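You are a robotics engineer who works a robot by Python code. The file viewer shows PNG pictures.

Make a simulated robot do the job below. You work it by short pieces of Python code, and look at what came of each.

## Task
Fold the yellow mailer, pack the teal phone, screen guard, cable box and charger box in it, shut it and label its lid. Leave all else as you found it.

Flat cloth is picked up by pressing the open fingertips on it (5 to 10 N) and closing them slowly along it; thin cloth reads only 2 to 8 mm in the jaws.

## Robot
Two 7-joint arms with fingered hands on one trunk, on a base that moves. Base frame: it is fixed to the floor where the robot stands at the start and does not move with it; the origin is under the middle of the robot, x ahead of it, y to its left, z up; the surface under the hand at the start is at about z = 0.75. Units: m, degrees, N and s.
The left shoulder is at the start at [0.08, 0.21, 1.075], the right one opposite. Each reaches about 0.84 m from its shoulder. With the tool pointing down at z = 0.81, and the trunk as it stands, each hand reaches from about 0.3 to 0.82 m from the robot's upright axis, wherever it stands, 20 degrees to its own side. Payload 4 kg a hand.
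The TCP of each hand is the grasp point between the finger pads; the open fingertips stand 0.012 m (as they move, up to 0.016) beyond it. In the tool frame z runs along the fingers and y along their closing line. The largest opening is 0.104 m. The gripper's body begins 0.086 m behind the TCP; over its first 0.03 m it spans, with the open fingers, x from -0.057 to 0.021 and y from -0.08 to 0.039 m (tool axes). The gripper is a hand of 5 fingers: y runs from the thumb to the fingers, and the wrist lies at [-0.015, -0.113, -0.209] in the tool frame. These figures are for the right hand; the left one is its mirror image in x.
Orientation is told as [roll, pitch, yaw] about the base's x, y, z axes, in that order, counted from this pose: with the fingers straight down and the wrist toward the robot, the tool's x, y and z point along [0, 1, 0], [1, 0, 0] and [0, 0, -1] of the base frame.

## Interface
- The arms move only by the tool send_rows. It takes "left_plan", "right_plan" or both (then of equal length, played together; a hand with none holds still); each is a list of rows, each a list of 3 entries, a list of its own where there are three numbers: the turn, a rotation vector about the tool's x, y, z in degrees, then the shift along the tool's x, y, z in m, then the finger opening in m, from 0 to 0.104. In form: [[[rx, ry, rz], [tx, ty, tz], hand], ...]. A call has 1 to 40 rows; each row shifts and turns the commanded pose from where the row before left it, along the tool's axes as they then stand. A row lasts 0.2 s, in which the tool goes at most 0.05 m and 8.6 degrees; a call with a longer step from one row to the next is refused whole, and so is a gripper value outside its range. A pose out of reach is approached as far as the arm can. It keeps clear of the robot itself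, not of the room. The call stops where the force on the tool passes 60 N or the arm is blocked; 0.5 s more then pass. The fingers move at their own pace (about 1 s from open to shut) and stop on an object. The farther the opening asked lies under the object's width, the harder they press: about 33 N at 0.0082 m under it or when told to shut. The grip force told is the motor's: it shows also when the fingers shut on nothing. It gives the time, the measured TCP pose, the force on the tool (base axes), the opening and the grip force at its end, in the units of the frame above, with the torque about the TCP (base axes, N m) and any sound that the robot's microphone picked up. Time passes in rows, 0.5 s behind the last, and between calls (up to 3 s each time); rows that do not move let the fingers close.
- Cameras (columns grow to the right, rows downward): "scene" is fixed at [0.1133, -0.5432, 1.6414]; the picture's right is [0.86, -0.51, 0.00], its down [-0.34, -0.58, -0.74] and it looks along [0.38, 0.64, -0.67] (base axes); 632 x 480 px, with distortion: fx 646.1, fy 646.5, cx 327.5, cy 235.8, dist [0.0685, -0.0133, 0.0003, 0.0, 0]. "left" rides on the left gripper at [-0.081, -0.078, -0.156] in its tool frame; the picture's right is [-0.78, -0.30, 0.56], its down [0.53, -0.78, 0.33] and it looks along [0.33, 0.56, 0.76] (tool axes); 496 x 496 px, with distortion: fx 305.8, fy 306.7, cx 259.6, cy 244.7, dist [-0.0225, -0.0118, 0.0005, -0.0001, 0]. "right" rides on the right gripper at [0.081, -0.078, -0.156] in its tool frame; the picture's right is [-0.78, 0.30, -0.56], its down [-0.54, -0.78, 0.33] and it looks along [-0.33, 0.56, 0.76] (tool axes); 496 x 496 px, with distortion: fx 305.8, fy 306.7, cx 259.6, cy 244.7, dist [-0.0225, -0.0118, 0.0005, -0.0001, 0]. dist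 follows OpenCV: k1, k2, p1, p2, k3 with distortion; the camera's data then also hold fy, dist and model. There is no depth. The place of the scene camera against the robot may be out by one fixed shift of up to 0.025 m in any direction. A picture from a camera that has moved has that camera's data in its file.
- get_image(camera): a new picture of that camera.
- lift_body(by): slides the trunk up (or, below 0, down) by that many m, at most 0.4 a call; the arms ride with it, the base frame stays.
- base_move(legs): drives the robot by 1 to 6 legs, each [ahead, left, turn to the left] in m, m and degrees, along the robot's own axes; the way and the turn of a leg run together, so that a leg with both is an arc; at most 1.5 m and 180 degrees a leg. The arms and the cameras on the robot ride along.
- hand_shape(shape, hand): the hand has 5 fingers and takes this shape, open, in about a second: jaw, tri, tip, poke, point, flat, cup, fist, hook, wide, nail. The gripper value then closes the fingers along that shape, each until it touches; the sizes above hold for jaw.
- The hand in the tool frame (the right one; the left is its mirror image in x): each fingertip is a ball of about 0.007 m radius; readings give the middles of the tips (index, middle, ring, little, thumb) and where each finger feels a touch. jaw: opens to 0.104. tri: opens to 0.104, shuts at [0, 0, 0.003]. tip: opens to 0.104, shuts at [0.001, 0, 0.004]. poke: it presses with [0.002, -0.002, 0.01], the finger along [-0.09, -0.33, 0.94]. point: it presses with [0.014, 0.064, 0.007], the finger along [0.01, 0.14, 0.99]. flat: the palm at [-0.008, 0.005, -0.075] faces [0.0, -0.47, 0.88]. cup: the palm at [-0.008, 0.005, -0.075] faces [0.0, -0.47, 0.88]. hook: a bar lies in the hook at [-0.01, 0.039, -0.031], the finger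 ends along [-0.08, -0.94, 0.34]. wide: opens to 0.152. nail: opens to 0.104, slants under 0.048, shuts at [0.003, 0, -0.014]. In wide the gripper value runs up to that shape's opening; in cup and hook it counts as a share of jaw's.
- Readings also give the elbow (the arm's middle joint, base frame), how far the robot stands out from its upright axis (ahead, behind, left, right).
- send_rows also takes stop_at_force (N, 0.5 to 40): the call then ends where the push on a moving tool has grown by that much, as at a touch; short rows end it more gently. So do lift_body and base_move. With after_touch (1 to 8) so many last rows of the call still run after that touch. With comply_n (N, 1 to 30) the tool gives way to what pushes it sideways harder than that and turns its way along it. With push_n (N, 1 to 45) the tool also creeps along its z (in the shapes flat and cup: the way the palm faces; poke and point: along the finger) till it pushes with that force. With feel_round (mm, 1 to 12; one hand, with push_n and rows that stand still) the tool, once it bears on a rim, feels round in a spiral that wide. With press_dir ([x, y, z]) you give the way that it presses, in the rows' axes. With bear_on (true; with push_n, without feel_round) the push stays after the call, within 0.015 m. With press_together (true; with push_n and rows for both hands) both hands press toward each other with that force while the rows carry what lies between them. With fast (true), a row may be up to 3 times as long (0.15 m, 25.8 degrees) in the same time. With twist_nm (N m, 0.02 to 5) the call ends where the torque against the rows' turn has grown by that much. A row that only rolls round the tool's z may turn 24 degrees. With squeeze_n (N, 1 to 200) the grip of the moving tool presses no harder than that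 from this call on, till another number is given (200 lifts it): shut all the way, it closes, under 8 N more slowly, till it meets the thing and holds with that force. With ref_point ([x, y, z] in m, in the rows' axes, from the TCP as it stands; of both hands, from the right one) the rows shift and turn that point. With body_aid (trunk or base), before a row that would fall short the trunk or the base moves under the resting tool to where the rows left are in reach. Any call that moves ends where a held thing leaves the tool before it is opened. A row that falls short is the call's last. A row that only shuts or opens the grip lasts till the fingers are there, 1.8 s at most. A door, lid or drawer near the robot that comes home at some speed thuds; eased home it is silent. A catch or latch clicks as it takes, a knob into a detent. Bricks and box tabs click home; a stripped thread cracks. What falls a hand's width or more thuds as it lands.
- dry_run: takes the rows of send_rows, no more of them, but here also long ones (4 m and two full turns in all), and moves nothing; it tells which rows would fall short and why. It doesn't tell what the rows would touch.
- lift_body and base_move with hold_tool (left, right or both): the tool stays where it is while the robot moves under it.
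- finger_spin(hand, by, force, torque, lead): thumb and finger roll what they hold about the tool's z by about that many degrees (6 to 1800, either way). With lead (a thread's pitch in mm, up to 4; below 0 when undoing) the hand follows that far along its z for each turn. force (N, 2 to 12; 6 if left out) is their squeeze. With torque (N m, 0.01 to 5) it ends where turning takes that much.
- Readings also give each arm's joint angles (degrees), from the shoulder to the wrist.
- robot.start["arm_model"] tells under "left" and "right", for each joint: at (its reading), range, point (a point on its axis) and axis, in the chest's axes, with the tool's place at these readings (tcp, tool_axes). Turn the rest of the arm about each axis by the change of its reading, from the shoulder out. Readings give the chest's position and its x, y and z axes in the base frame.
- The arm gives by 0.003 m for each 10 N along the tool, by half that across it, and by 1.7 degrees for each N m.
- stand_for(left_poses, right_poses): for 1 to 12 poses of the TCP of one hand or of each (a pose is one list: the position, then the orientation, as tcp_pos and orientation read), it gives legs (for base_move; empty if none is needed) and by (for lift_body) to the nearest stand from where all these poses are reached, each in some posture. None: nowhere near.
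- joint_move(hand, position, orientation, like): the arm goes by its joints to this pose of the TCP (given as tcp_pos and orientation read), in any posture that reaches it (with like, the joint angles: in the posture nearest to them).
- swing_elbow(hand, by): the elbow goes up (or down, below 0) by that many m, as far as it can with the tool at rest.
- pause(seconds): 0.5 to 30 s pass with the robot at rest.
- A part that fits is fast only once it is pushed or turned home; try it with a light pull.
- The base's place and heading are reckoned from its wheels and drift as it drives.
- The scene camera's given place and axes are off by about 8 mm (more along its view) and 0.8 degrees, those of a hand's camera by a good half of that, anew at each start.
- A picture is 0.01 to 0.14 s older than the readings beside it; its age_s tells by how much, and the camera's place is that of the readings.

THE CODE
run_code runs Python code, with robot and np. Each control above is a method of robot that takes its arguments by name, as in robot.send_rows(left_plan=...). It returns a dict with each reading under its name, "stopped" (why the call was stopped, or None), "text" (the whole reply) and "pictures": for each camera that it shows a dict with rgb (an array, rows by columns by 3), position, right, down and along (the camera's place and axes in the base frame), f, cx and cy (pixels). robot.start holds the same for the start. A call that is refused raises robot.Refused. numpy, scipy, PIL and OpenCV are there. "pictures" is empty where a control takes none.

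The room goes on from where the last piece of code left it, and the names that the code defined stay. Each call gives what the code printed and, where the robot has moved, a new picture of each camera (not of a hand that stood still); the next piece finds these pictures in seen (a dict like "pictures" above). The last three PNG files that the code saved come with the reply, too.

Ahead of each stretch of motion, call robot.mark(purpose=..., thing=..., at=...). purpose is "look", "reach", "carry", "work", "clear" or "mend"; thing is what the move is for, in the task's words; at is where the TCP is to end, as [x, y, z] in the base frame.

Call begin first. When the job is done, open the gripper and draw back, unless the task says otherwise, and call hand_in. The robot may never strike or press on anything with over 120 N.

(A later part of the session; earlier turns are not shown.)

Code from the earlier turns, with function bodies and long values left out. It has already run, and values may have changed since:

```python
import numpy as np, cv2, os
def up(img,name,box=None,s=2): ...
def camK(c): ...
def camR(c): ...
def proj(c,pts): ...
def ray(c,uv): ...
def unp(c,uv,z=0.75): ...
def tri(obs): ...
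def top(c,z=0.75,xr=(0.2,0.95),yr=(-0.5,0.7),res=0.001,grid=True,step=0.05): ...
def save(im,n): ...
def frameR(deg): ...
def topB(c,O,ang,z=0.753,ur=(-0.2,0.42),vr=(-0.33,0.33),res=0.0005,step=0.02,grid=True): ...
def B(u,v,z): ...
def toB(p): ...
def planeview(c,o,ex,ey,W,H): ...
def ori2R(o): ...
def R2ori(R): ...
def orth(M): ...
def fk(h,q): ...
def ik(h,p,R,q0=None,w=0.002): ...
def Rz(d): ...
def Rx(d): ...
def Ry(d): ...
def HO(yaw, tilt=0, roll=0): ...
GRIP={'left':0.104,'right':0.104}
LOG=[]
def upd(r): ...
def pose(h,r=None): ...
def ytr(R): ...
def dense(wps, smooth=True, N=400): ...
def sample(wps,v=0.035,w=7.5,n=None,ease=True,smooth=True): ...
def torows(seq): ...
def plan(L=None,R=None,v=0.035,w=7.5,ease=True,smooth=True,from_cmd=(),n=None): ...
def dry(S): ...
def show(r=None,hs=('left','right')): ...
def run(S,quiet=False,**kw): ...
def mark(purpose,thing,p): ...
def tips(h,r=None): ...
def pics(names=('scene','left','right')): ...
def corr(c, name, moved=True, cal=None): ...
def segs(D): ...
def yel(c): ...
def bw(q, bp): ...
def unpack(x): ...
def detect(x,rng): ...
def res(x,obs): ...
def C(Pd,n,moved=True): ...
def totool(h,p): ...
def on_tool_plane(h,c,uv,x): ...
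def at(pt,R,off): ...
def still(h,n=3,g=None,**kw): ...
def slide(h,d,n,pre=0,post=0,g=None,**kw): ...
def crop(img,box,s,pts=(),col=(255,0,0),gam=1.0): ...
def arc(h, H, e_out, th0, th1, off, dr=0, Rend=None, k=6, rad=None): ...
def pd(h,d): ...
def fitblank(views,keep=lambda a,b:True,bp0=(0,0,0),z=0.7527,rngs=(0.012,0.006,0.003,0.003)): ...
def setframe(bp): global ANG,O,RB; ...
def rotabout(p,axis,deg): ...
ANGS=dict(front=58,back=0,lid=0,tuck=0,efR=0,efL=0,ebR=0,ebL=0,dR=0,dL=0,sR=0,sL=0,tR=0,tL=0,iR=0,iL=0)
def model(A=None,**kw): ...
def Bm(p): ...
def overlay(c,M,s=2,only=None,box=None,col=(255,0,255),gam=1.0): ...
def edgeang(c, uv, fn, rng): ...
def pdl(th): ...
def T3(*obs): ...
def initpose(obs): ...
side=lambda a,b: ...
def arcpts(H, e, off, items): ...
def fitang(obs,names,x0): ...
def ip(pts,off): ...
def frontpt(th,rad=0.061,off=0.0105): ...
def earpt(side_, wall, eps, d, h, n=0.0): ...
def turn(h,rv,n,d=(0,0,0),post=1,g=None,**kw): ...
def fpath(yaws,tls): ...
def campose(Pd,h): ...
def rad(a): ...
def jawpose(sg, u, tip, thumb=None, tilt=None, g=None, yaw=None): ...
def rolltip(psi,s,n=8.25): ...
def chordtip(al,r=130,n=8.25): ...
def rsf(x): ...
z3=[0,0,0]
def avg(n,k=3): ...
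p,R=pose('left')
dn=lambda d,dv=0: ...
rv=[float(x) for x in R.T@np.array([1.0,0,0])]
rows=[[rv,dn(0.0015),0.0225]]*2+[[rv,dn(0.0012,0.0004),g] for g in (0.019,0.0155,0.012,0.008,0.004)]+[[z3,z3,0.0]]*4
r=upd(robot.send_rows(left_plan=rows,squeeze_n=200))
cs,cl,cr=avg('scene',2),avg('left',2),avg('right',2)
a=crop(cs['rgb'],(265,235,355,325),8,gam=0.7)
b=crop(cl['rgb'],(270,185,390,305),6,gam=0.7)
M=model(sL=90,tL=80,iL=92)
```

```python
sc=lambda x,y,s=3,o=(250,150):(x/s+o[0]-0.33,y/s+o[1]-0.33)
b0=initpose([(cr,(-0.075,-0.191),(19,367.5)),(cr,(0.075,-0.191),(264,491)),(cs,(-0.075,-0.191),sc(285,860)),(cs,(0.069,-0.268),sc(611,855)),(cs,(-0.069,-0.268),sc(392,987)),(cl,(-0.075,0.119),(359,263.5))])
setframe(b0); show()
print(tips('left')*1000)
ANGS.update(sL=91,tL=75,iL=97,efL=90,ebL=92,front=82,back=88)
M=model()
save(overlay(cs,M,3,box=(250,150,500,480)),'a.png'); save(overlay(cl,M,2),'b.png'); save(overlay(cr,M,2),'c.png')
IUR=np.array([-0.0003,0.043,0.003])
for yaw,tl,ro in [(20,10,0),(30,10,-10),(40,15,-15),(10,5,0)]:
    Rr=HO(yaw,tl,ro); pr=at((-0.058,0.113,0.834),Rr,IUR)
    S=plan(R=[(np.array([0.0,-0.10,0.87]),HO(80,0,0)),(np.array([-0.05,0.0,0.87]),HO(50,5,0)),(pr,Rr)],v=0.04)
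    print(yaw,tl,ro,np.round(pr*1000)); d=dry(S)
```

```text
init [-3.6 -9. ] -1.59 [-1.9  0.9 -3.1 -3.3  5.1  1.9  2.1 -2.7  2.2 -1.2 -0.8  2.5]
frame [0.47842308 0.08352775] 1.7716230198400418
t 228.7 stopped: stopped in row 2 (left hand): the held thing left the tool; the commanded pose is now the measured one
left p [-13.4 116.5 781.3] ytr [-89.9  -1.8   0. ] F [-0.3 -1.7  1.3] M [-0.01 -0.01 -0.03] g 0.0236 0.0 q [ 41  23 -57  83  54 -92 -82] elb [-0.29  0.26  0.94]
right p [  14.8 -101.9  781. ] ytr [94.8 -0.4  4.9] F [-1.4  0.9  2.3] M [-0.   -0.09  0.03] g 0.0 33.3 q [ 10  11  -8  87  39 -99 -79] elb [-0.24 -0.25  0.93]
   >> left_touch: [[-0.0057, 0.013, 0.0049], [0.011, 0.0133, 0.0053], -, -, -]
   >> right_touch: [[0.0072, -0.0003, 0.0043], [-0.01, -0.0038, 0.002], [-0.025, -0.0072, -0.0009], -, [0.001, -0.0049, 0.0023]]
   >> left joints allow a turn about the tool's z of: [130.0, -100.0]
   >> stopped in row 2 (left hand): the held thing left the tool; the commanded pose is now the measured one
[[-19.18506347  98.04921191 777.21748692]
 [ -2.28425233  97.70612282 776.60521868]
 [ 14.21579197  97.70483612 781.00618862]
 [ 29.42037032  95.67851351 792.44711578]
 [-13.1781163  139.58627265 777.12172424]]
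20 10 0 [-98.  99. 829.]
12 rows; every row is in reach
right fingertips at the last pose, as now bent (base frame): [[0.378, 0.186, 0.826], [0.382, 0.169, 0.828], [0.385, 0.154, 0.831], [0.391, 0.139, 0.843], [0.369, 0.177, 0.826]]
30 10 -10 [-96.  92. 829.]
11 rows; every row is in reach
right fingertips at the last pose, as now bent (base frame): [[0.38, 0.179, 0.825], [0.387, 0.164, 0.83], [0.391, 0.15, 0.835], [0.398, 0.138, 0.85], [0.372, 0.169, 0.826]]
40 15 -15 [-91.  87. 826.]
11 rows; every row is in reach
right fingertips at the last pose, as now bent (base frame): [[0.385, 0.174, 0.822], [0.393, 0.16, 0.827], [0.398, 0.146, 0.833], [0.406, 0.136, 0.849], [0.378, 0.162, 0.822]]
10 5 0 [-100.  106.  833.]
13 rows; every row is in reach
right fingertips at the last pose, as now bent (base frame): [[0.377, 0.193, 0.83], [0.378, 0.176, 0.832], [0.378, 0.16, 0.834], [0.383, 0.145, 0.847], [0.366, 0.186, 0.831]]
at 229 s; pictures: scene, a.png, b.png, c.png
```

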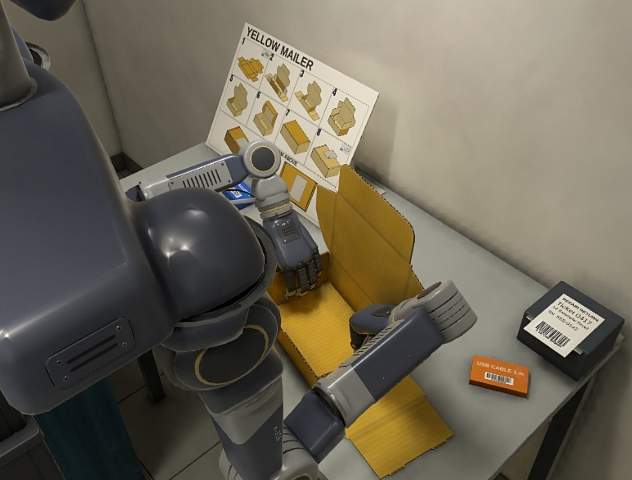

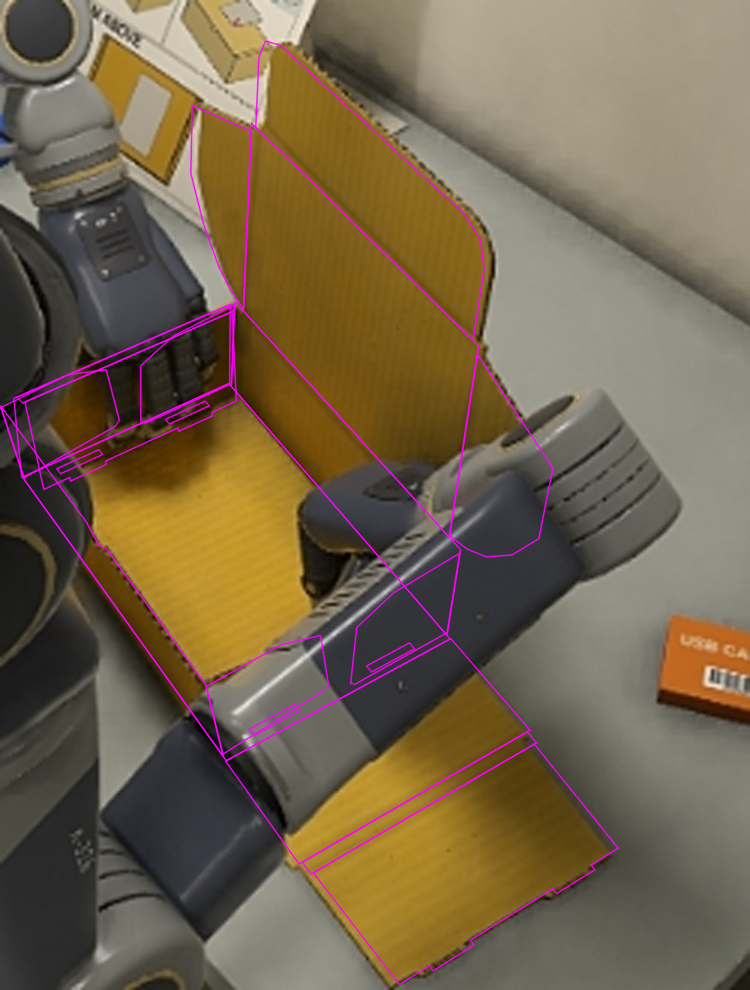

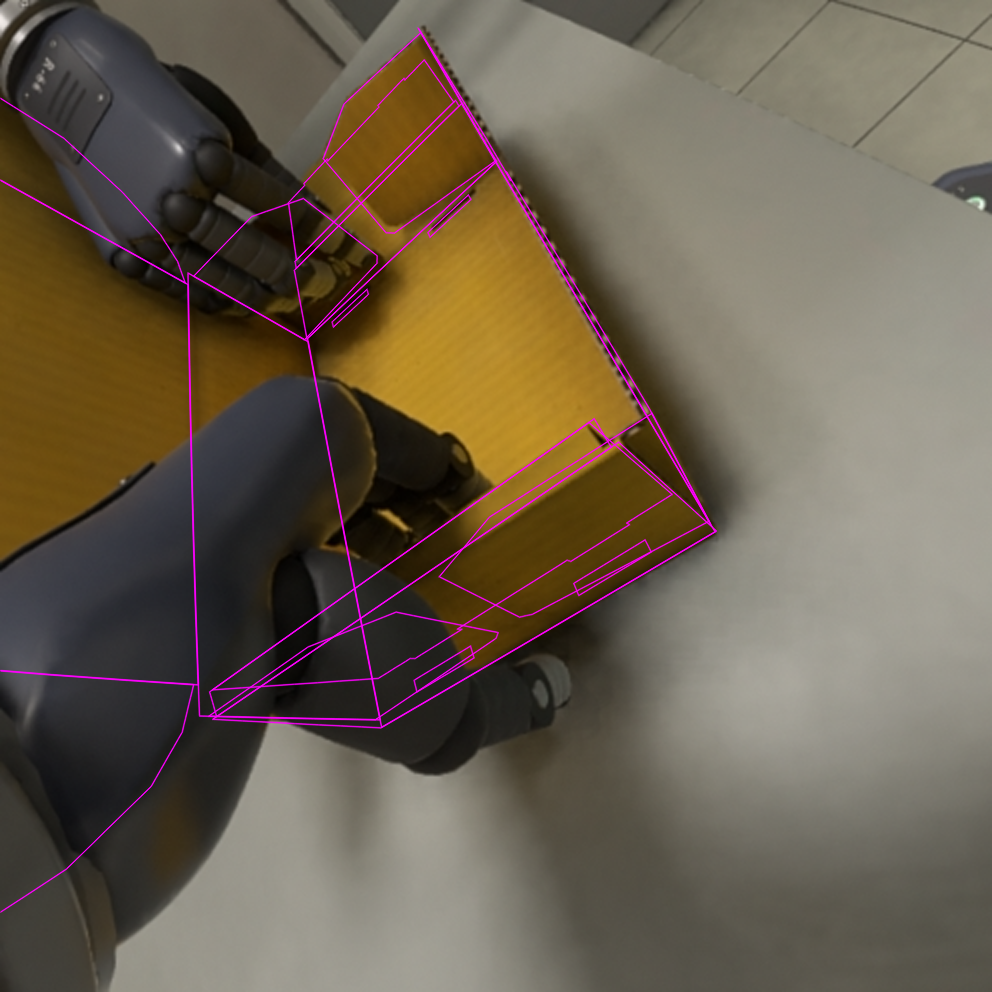

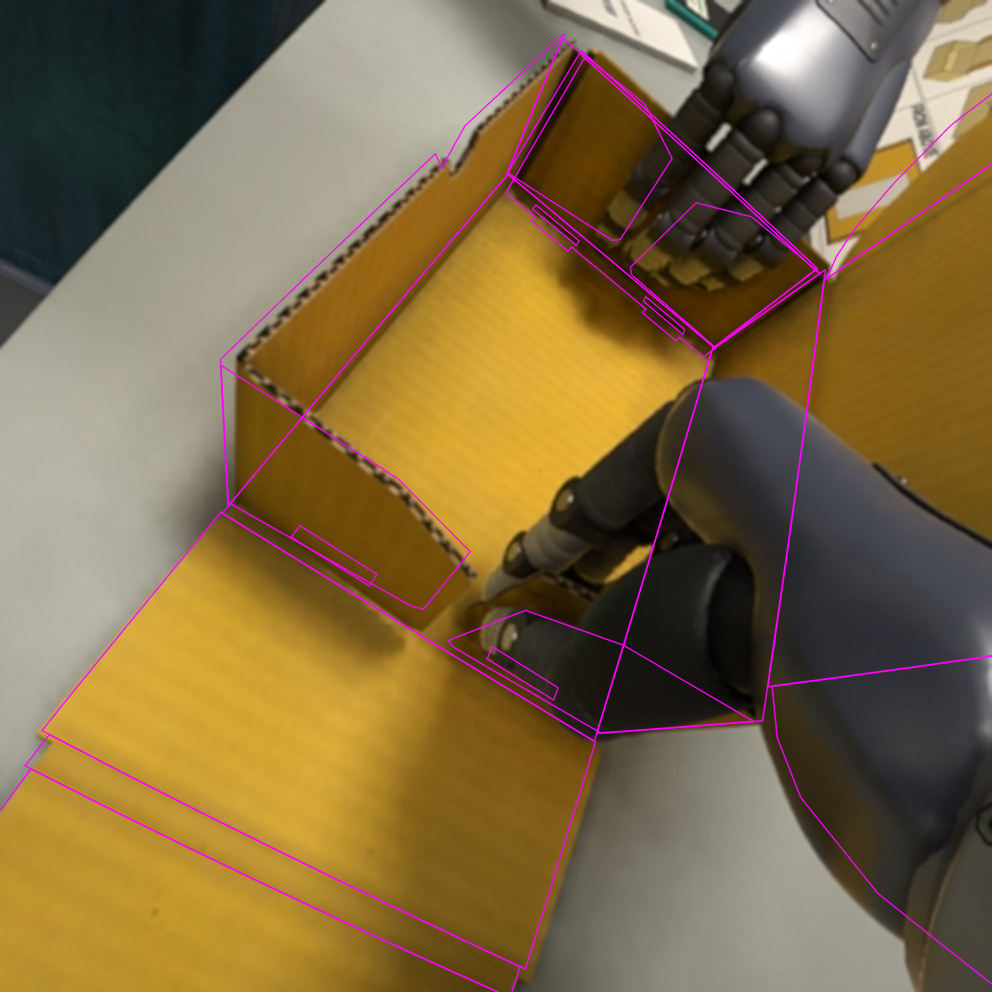

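```python
mark('work','yellow mailer',(-0.013,0.116,0.781))
r=upd(robot.send_rows(left_plan=[[z3,z3,0.0],[z3,z3,0.0],[z3,z3,0.0]],squeeze_n=200)); LOG.append(r); GRIP['left']=0.0; show()
print(r['left_fingertips'])
mark('clear','yellow mailer',(-0.03,-0.06,0.875))
GRIP['right']=0.0
r=still('right',1,g=0.026,squeeze_n=200)
p,R=pose('right')
S=plan(R=[(p+np.array([-0.001,-0.002,0.03]),HO(93,0,2)),(np.array([0.004,-0.103,0.85]),HO(88,0,0)),(np.array([-0.045,-0.05,0.885]),HO(62,4,-3))],v=0.035)
d=dry(S); r=run(S)
r=upd(robot.hand_shape(shape='nail',hand='right')); GRIP['right']=0.104; show()
cs,cl,cr=avg('scene',1),avg('left',1),avg('right',1)
M=model()
save(overlay(cs,M,3,box=(250,150,500,480)),'a.png'); save(overlay(cl,M,2),'b.png'); save(overlay(cr,M,2),'c.png')
```

```text
t 230.4 stopped: None
left p [-13.4 119.1 779.7] ytr [-90.2  -2.   -0.1] F [-2.6  1.8  0.6] M [ 0.02  0.04 -0.24] g 0.0108 33.5 q [ 42  23 -57  83  54 -92 -83] elb [-0.29  0.26  0.94]
right p [  15.3 -103.6  781.1] ytr [94.7 -0.4  4.9] F [ 1.2 -1.7  1.4] M [ 0.06 -0.08 -0.07] g 0.0 32.5 q [ 10  11  -8  87  39 -99 -79] elb [-0.24 -0.25  0.93]
   >> left_mean force: [-0.32, -0.55, 0.47]
   >> left_touch: [[-0.004, 0.011, 0.0033], [0.011, 0.01, 0.0028], [0.0274, 0.0095, 0.0001], [0.0432, 0.0103, -0.0116], [-0.0001, 0.0019, 0.0003]]
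   >> right_mean force: [-0.34, 0.04, 2.25]
   >> right_touch: [[0.0068, 0.0007, 0.0039], [-0.0096, -0.0029, 0.002], [-0.025, -0.0066, -0.0004], -, [-0.0002, -0.0044, 0.0025]]
   >> left joints allow a turn about the tool's z of: [130.0, -100.0]
[[-0.0042, 0.0143, 0.0026], [0.011, 0.015, 0.003], [0.0263, 0.0152, 0.0006], [0.043, 0.0134, -0.0134], [0.0001, -0.003, 0.0015]]
t 231.7 stopped: None
right p [  14.5 -101.5  780.5] ytr [94.8 -0.5  5.1] F [-0.9 -0.4  0.2] M [ 0.01  0.02 -0.02] g 0.0269 0.2 q [ 10  11  -8  87  39 -99 -79] elb [-0.24 -0.25  0.93]
   >> left_mean force: [-0.85, 0.57, -0.17]
   >> left_touch: [[-0.0033, 0.0117, 0.0032], [0.0107, 0.0098, 0.0019], [0.0273, 0.0089, 0.0001], [0.0423, 0.0069, -0.0129], [-0.0002, 0.0023, 0.0004]]
   >> right_mean force: [0.63, -0.35, 0.94]
   >> right joints allow a turn about the tool's z of: [160.0, -140.0]
7 rows; every row is in reach
right fingertips at the last pose, as now bent (base frame): [[0.439, 0.052, 0.883], [0.454, 0.045, 0.885], [0.468, 0.037, 0.889], [0.481, 0.032, 0.901], [0.425, 0.01, 0.881]]
t 233.5 stopped: None
right p [-46.1 -50.3 883.2] ytr [61.8  4.  -3. ] F [-0.4  0.1  0.1] M [-0.02  0.01  0.  ] g 0.0261 0.0 q [  1 -10 -16 126  19 -82 -36] elb [-0.34 -0.27  0.93]
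   >> left_touch: [[-0.0102, 0.0106, 0.0037], [0.0096, 0.0088, 0.0027], [0.0272, 0.0072, -0.0009], -, [-0.0026, 0.0007, 0.0003]]
   >> right joints allow a turn about the tool's z of: [90.0, -230.0]
t 234.4 stopped: None
left p [-13.7 118.1 779. ] ytr [-89.9  -1.9  -0.1] F [-0.2  0.6 -0.1] M [-0.06 -0.01 -0.06] g 0.0101 33.6 q [ 41  23 -57  83  54 -92 -82] elb [-0.3   0.26  0.94]
right p [-45.9 -50.8 883.1] ytr [61.9  4.  -3. ] F [ 0.7 -0.   0.1] M [-0.02  0.01 -0.01] g 0.0978 0.0 q [  1 -10 -16 126  20 -82 -36] elb [-0.34 -0.27  0.93]
   >> left_touch: [[-0.0058, 0.0105, 0.0027], [0.0112, 0.0101, 0.0024], [0.0272, 0.0084, -0.0014], -, [-0.0011, 0.0019, 0.0017]]
at 236 s; pictures: scene, right, left, a.png, b.png, c.png
```

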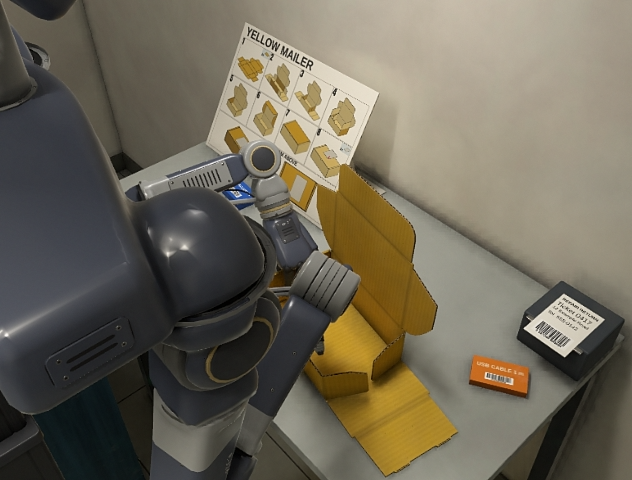

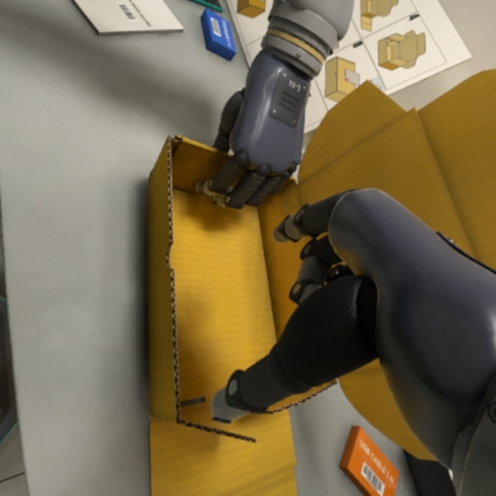

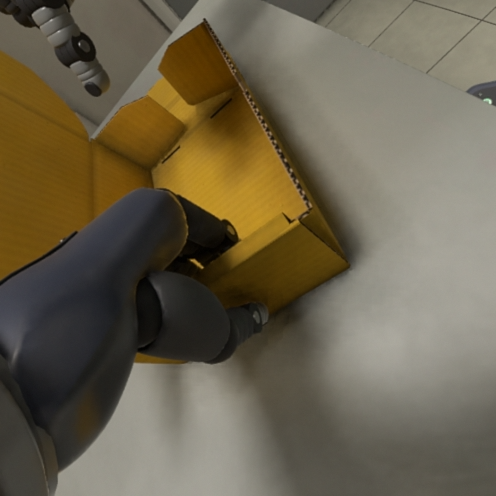

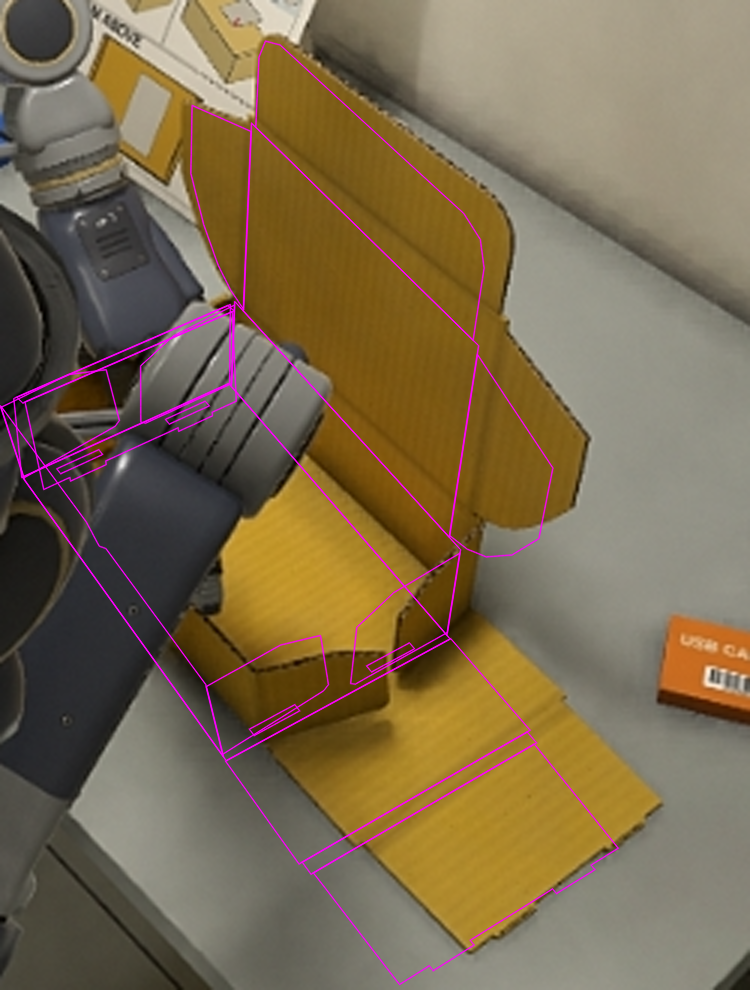

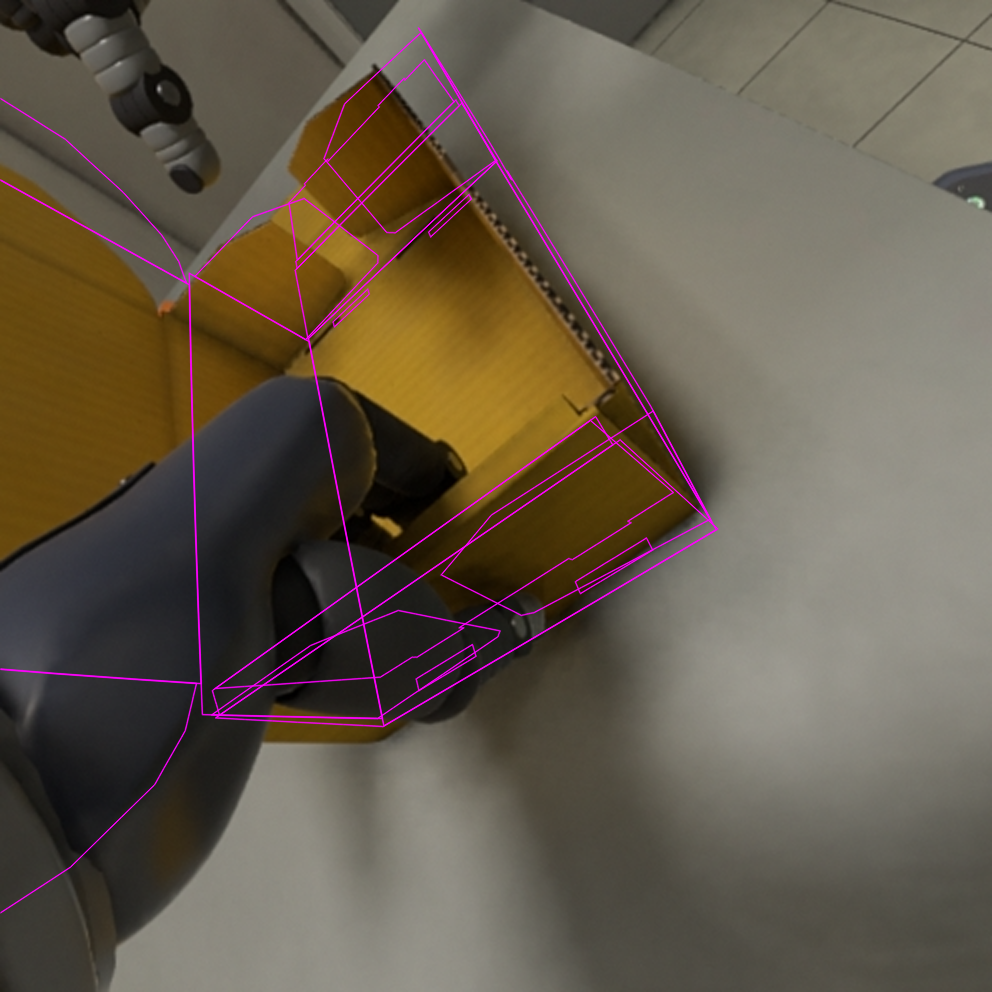

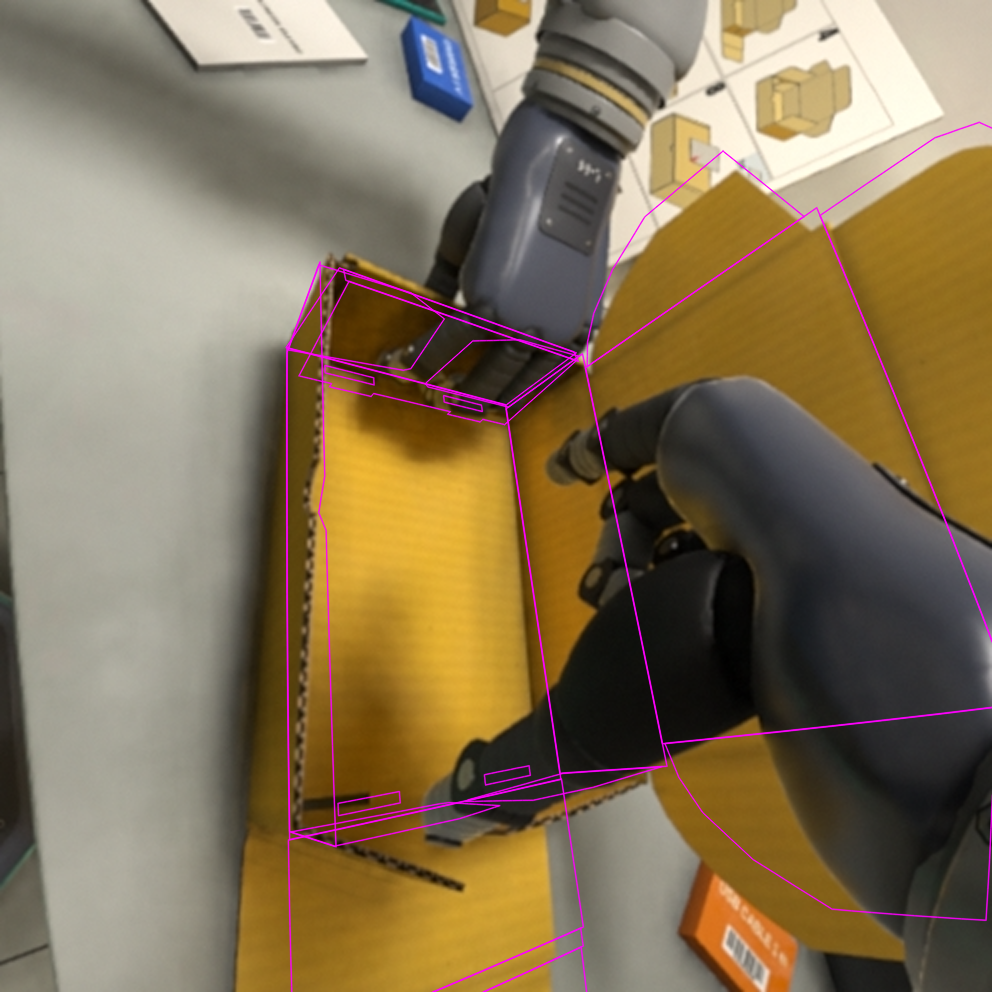

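```python
r=upd(robot.pause(seconds=0.8)); show()
P=pics(); cs,cl,cr=C(P,'scene'),C(P,'left'),C(P,'right')
P2=pics()
for n in P: print(n,np.abs(P[n]['rgb'].astype(float)-P2[n]['rgb']).mean(),(np.abs(P[n]['rgb'].astype(float)-P2[n]['rgb']).max(2)>50).sum())
M=model()
save(overlay(cs,M,3,box=(250,150,500,480)),'a.png'); save(overlay(cl,M,2),'b.png'); save(overlay(cr,M,2),'c.png')
```

```text
t 239.2 stopped: None
left p [-13.7 118.1 778.9] ytr [-90.   -1.8  -0. ] F [-0.1 -0.3  0.9] M [-0.03  0.05 -0.08] g 0.0095 33.3 q [ 41  23 -57  83  54 -92 -82] elb [-0.3   0.26  0.94]
right p [-45.8 -50.8 883.1] ytr [62.  4. -3.] F [-0.3  0.2  0.3] M [-0.02  0.01 -0.02] g 0.0978 0.1 q [  1 -10 -16 126  20 -82 -36] elb [-0.34 -0.26  0.93]
   >> left_mean force: [-0.15, 0.14, -0.05]
   >> left_touch: [[-0.0051, 0.0102, 0.0031], [0.0108, 0.009, 0.0034], [0.027, 0.0081, -0.001], -, [0.0022, -0.0005, 0.0021]]
   >> right_mean force: [0.14, -0.24, -0.02]
scene 1.1589431698312236 297
left 13.28266725199445 11441
right 13.581104481009366 17974
at 243 s; pictures: scene, a.png, b.png, c.png
```

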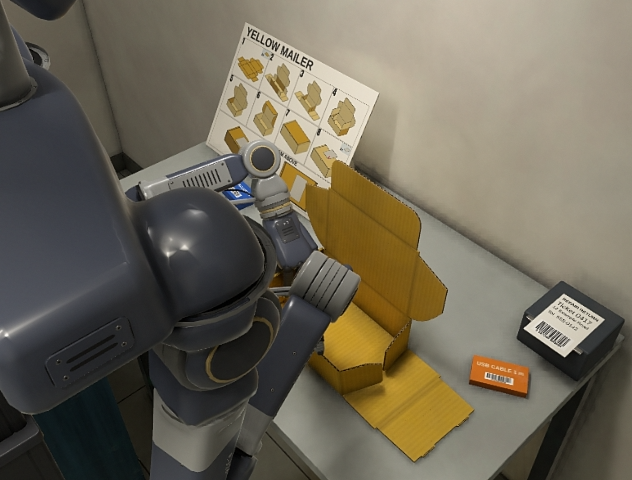

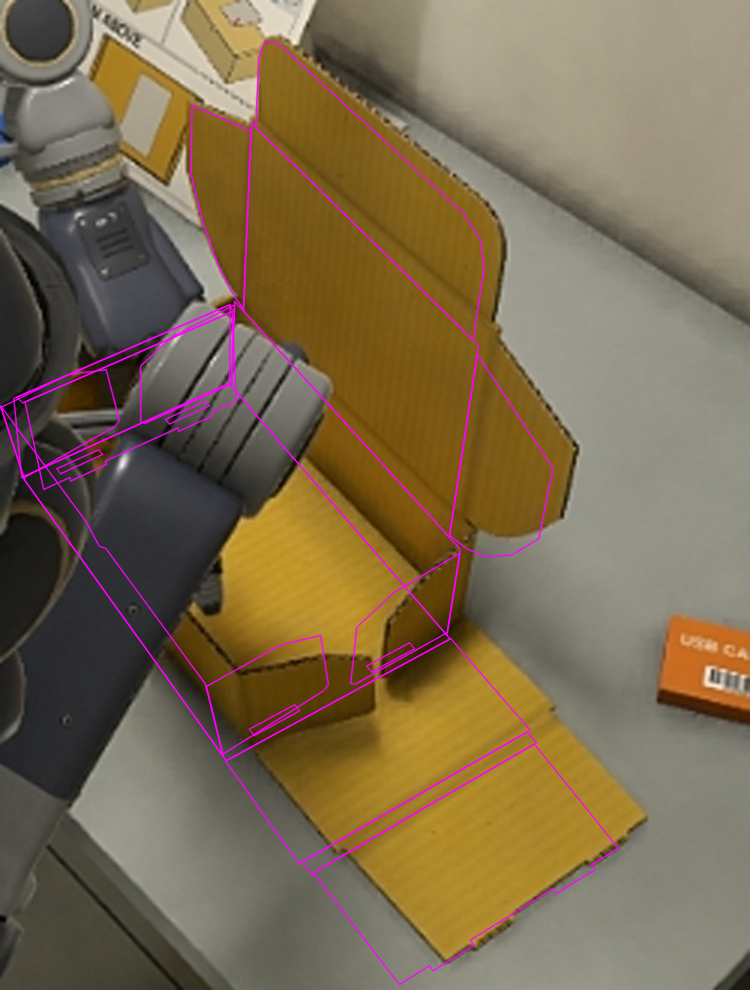

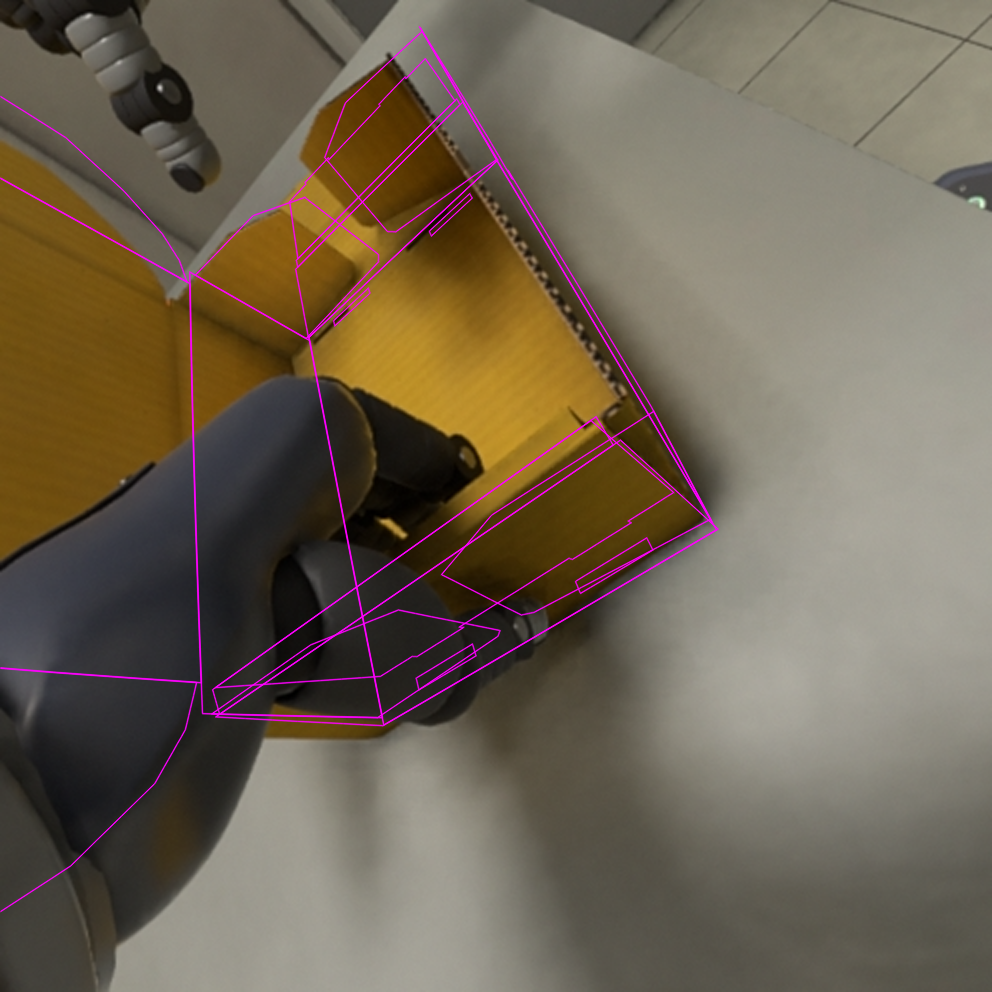

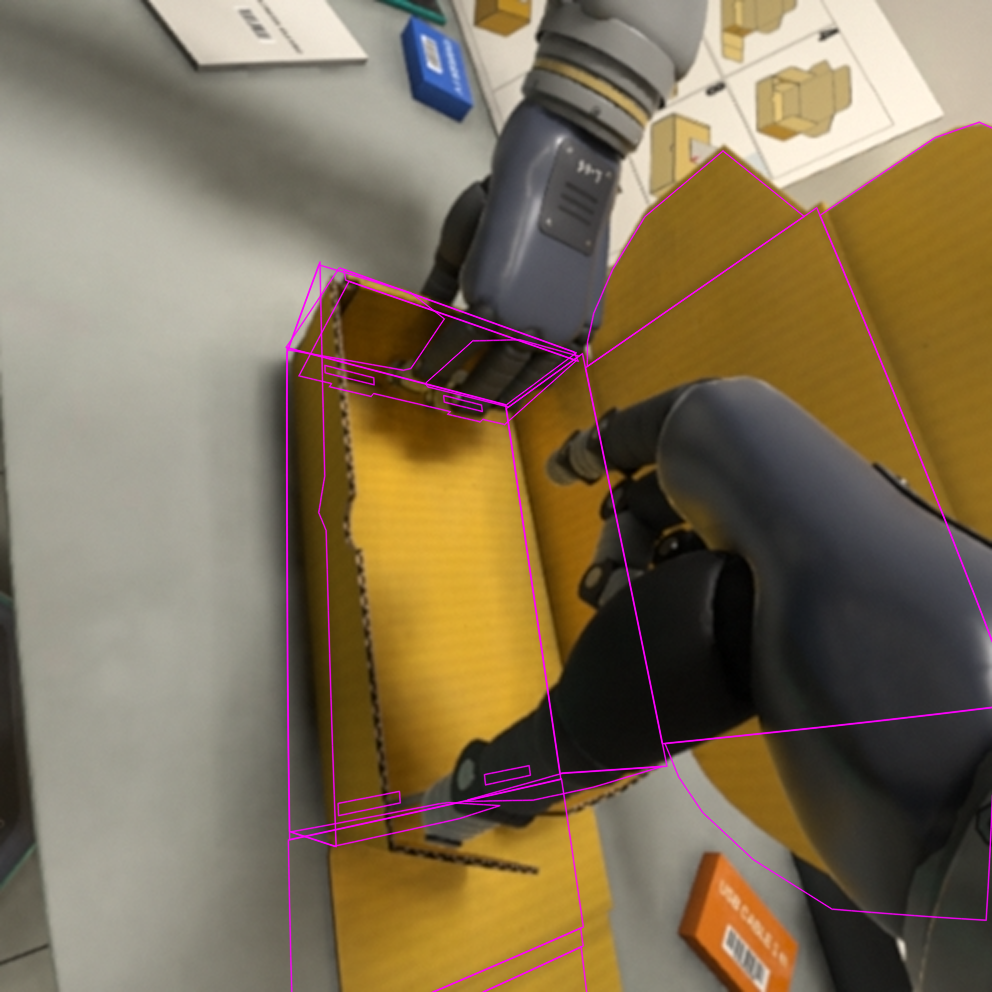

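```python
mark('mend','yellow mailer',(-0.0137,0.118,0.777))
r=still('left',6,g=0.0,squeeze_n=14,push_n=9,bear_on=True,press_dir=pd('left',(0,0,-1)))
show()
P=pics(); P2=pics(); cs,cl,cr=C(P2,'scene'),C(P2,'left'),C(P2,'right')
for n in P: print(n,np.abs(P[n]['rgb'].astype(float)-P2[n]['rgb']).mean(),(np.abs(P[n]['rgb'].astype(float)-P2[n]['rgb']).max(2)>50).sum())
M=model()
save(overlay(cs,M,3,box=(250,150,500,480)),'a.png'); save(overlay(cl,M,2),'b.png'); save(overlay(cr,M,2),'c.png')
```

```text
t 245.1 stopped: None
left p [-14.2 117.5 777.5] ytr [-90.   -1.6   0. ] F [-3.1  0.2  9.3] M [-0.08  0.03  0.  ] g 0.0095 13.8 q [ 41  23 -57  83  54 -92 -83] elb [-0.3   0.26  0.94]
   >> left_mean force: [-2.54, 0.47, 7.55]
   >> left_still pressing with: 9
   >> left_touch: [[-0.0065, 0.0096, 0.0034], [0.0094, 0.0089, 0.0028], [0.0275, 0.0083, -0.0013], -, [-0.0002, 0.0005, 0.0016]]
   >> right_mean force: [-0.06, -0.06, -0.03]
   >> left joints allow a turn about the tool's z of: [130.0, -100.0]
t 245.1 stopped: None
left p [-14.2 117.5 777.5] ytr [-90.   -1.6   0. ] F [-3.1  0.2  9.3] M [-0.08  0.03  0.  ] g 0.0095 13.8 q [ 41  23 -57  83  54 -92 -83] elb [-0.3   0.26  0.94]
right p [-45.  -50.8 883.5] ytr [62.   4.1 -3. ] F [ 0.1 -0.2  0. ] M [-0.01  0.02  0.01] g 0.0978 0.1 q [  1 -10 -16 126  20 -82 -36] elb [-0.34 -0.27  0.93]
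   >> left_mean force: [-2.54, 0.47, 7.55]
   >> left_still pressing with: 9
   >> left_touch: [[-0.0065, 0.0096, 0.0034], [0.0094, 0.0089, 0.0028], [0.0275, 0.0083, -0.0013], -, [-0.0002, 0.0005, 0.0016]]
   >> right_mean force: [-0.06, -0.06, -0.03]
   >> left joints allow a turn about the tool's z of: [130.0, -100.0]
scene 0.8461882471870604 0
left 4.657623894380853 0
right 6.260357049947971 0
at 249 s; pictures: scene, a.png, b.png, c.png
```

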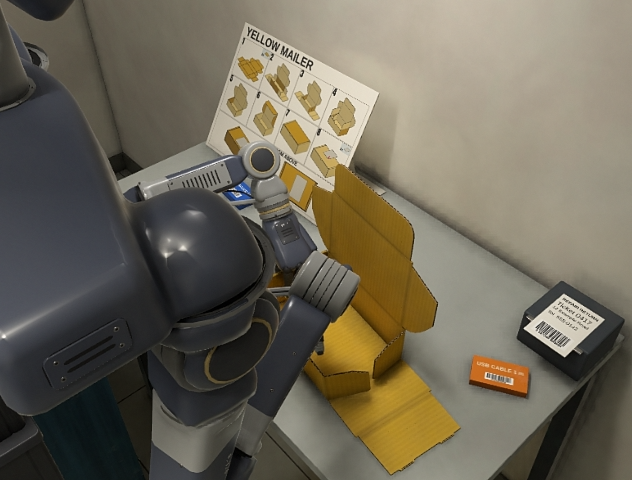

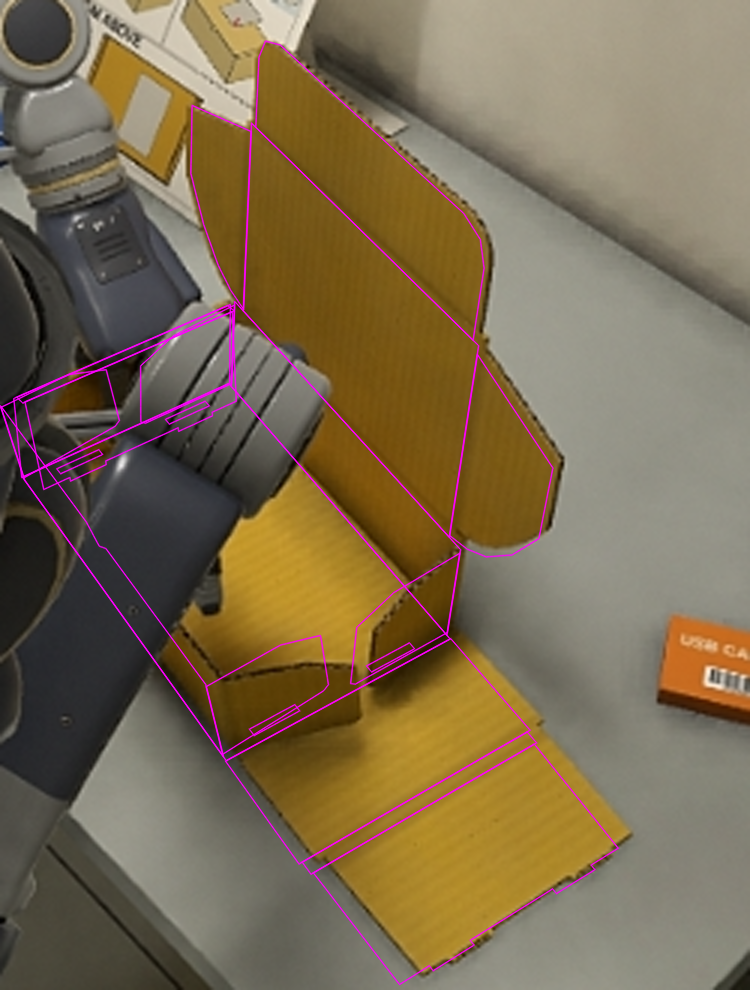

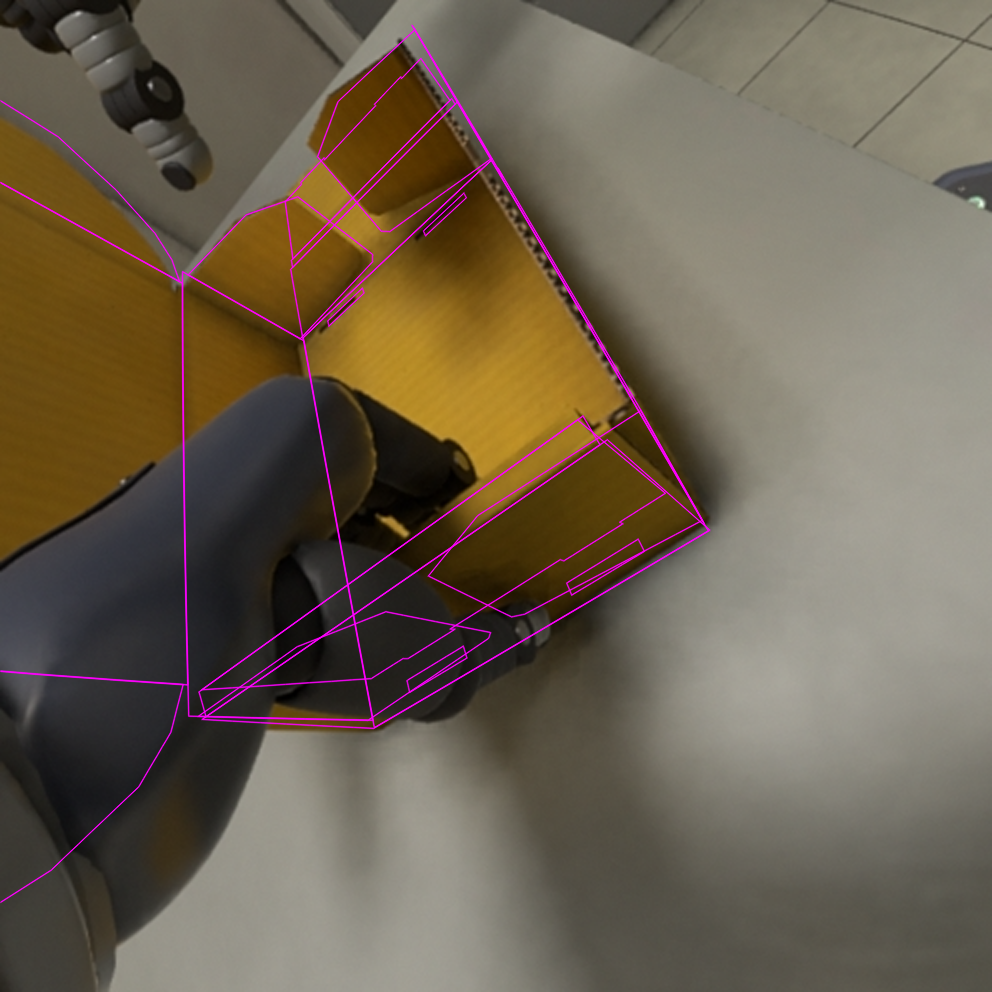

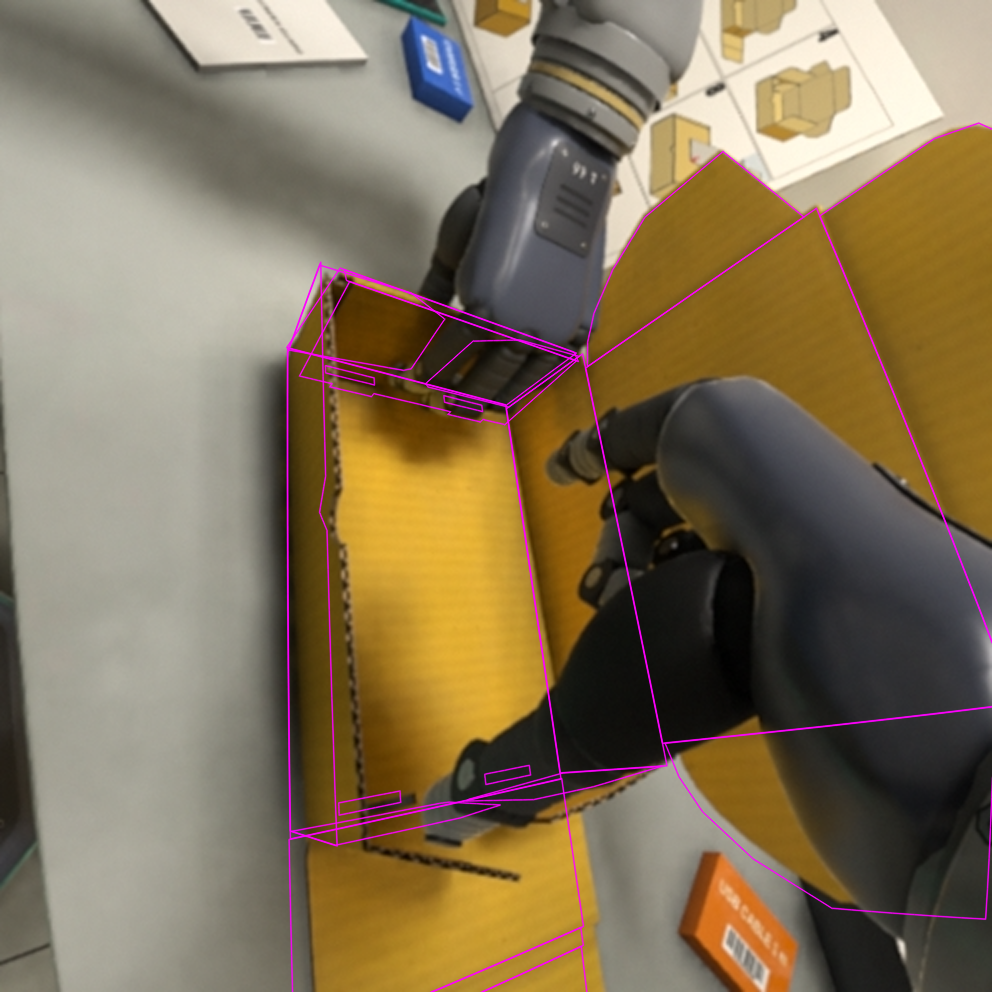

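```python
b0=initpose([(cs,(0.075,-0.191),sc(545,721)),(cs,(0.069,-0.268),sc(632,835)),(cs,(-0.069,-0.268),sc(421,973)),(cl,(-0.075,0.119),(354.5,265)),(cl,(-0.075,0.119),(354.5,265))])
setframe(b0)
print(pose('left')[0]*1000, tips('left')*1000)
Rr=HO(28,9,-9)
wp=ip([(-45,45,880,HO(45,7,-6),0.085),(-62,95,858,Rr,0.07),(-60,112,845,Rr,0.07)],IUR)
S=plan(R=wp,v=0.03)
d=dry(S)
if 'every row is in reach' in d['text']:
    mark('reach','yellow mailer',S['right'][-1][0])
    r=run(S); show(); print(tips('right')*1000)
    P=pics(); cs,cl,cr=C(P,'scene'),C(P,'left'),C(P,'right')
    M=model()
    save(overlay(cl,M,2,only=['sL','tL','iL','front','efL']),'b.png'); save(overlay(cr,M,2,only=['sL','tL','iL','front','efL']),'c.png')
```

```text
init [3.6 1.4] 1.69 [-1.5 -0.6 -0.7 -1.3 -0.8 -0.3 -0.6 -0.5 -0.6 -0.5]
frame [0.48200869 0.08499256] 3.460018233289037
[-14.39855626 116.58894065 777.5       ] [[-20.89648242 102.94667541 774.61286393]
 [ -4.60573367 102.39131199 774.0103057 ]
 [ 11.68684319 101.89902808 778.31142136]
 [ 27.22058748 102.83883666 789.45456042]
 [-14.76955864 121.0473105  775.92351801]]
7 rows; every row is in reach
right fingertips at the last pose, as now bent (base frame): [[0.427, 0.202, 0.85], [0.37, 0.165, 0.889], [0.373, 0.149, 0.9], [0.376, 0.14, 0.908], [0.329, 0.141, 0.832]]
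t 252.7 stopped: None
right p [-98.5  90.2 842.6] ytr [28.   9.3 -9.2] F [0.3 0.3 0.7] M [-0.02  0.05 -0.03] g 0.0702 0.0 q [-21   8 -56 102 -36 -87  51] elb [-0.25 -0.24  0.92]
   >> left_still pressing with: 9
   >> left_touch: [[-0.0063, 0.0098, 0.0025], [0.0099, 0.0093, 0.003], [0.0272, 0.008, -0.0012], [0.0422, 0.0075, -0.0117], [0.0001, 0.0003, 0.0022]]
   >> right joints allow a turn about the tool's z of: [40.0, -190.0]
t 252.7 stopped: None
left p [-14.1 116.8 777.6] ytr [-91.7  -1.6   0. ] F [-1.8  1.2  8.7] M [-0.06  0.04 -0.05] g 0.0087 14.7 q [ 41  23 -57  83  54 -92 -83] elb [-0.29  0.26  0.94]
right p [-98.5  90.2 842.6] ytr [28.   9.3 -9.2] F [0.3 0.3 0.7] M [-0.02  0.05 -0.03] g 0.0702 0.0 q [-21   8 -56 102 -36 -87  51] elb [-0.25 -0.24  0.92]
   >> left_still pressing with: 9
   >> left_touch: [[-0.0063, 0.0098, 0.0025], [0.0099, 0.0093, 0.003], [0.0272, 0.008, -0.0012], [0.0422, 0.0075, -0.0117], [0.0001, 0.0003, 0.0022]]
   >> right joints allow a turn about the tool's z of: [40.0, -190.0]
[[ -61.57191104  109.58432326  847.63387057]
 [-108.35784956   83.19818379  889.04483048]
 [-105.57880234   69.22126984  898.71916627]
 [-102.18184231   57.42673421  906.84256407]
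 [-135.56850351   70.66012905  833.46131228]]
at 253 s; pictures: scene, right, b.png, c.png
```

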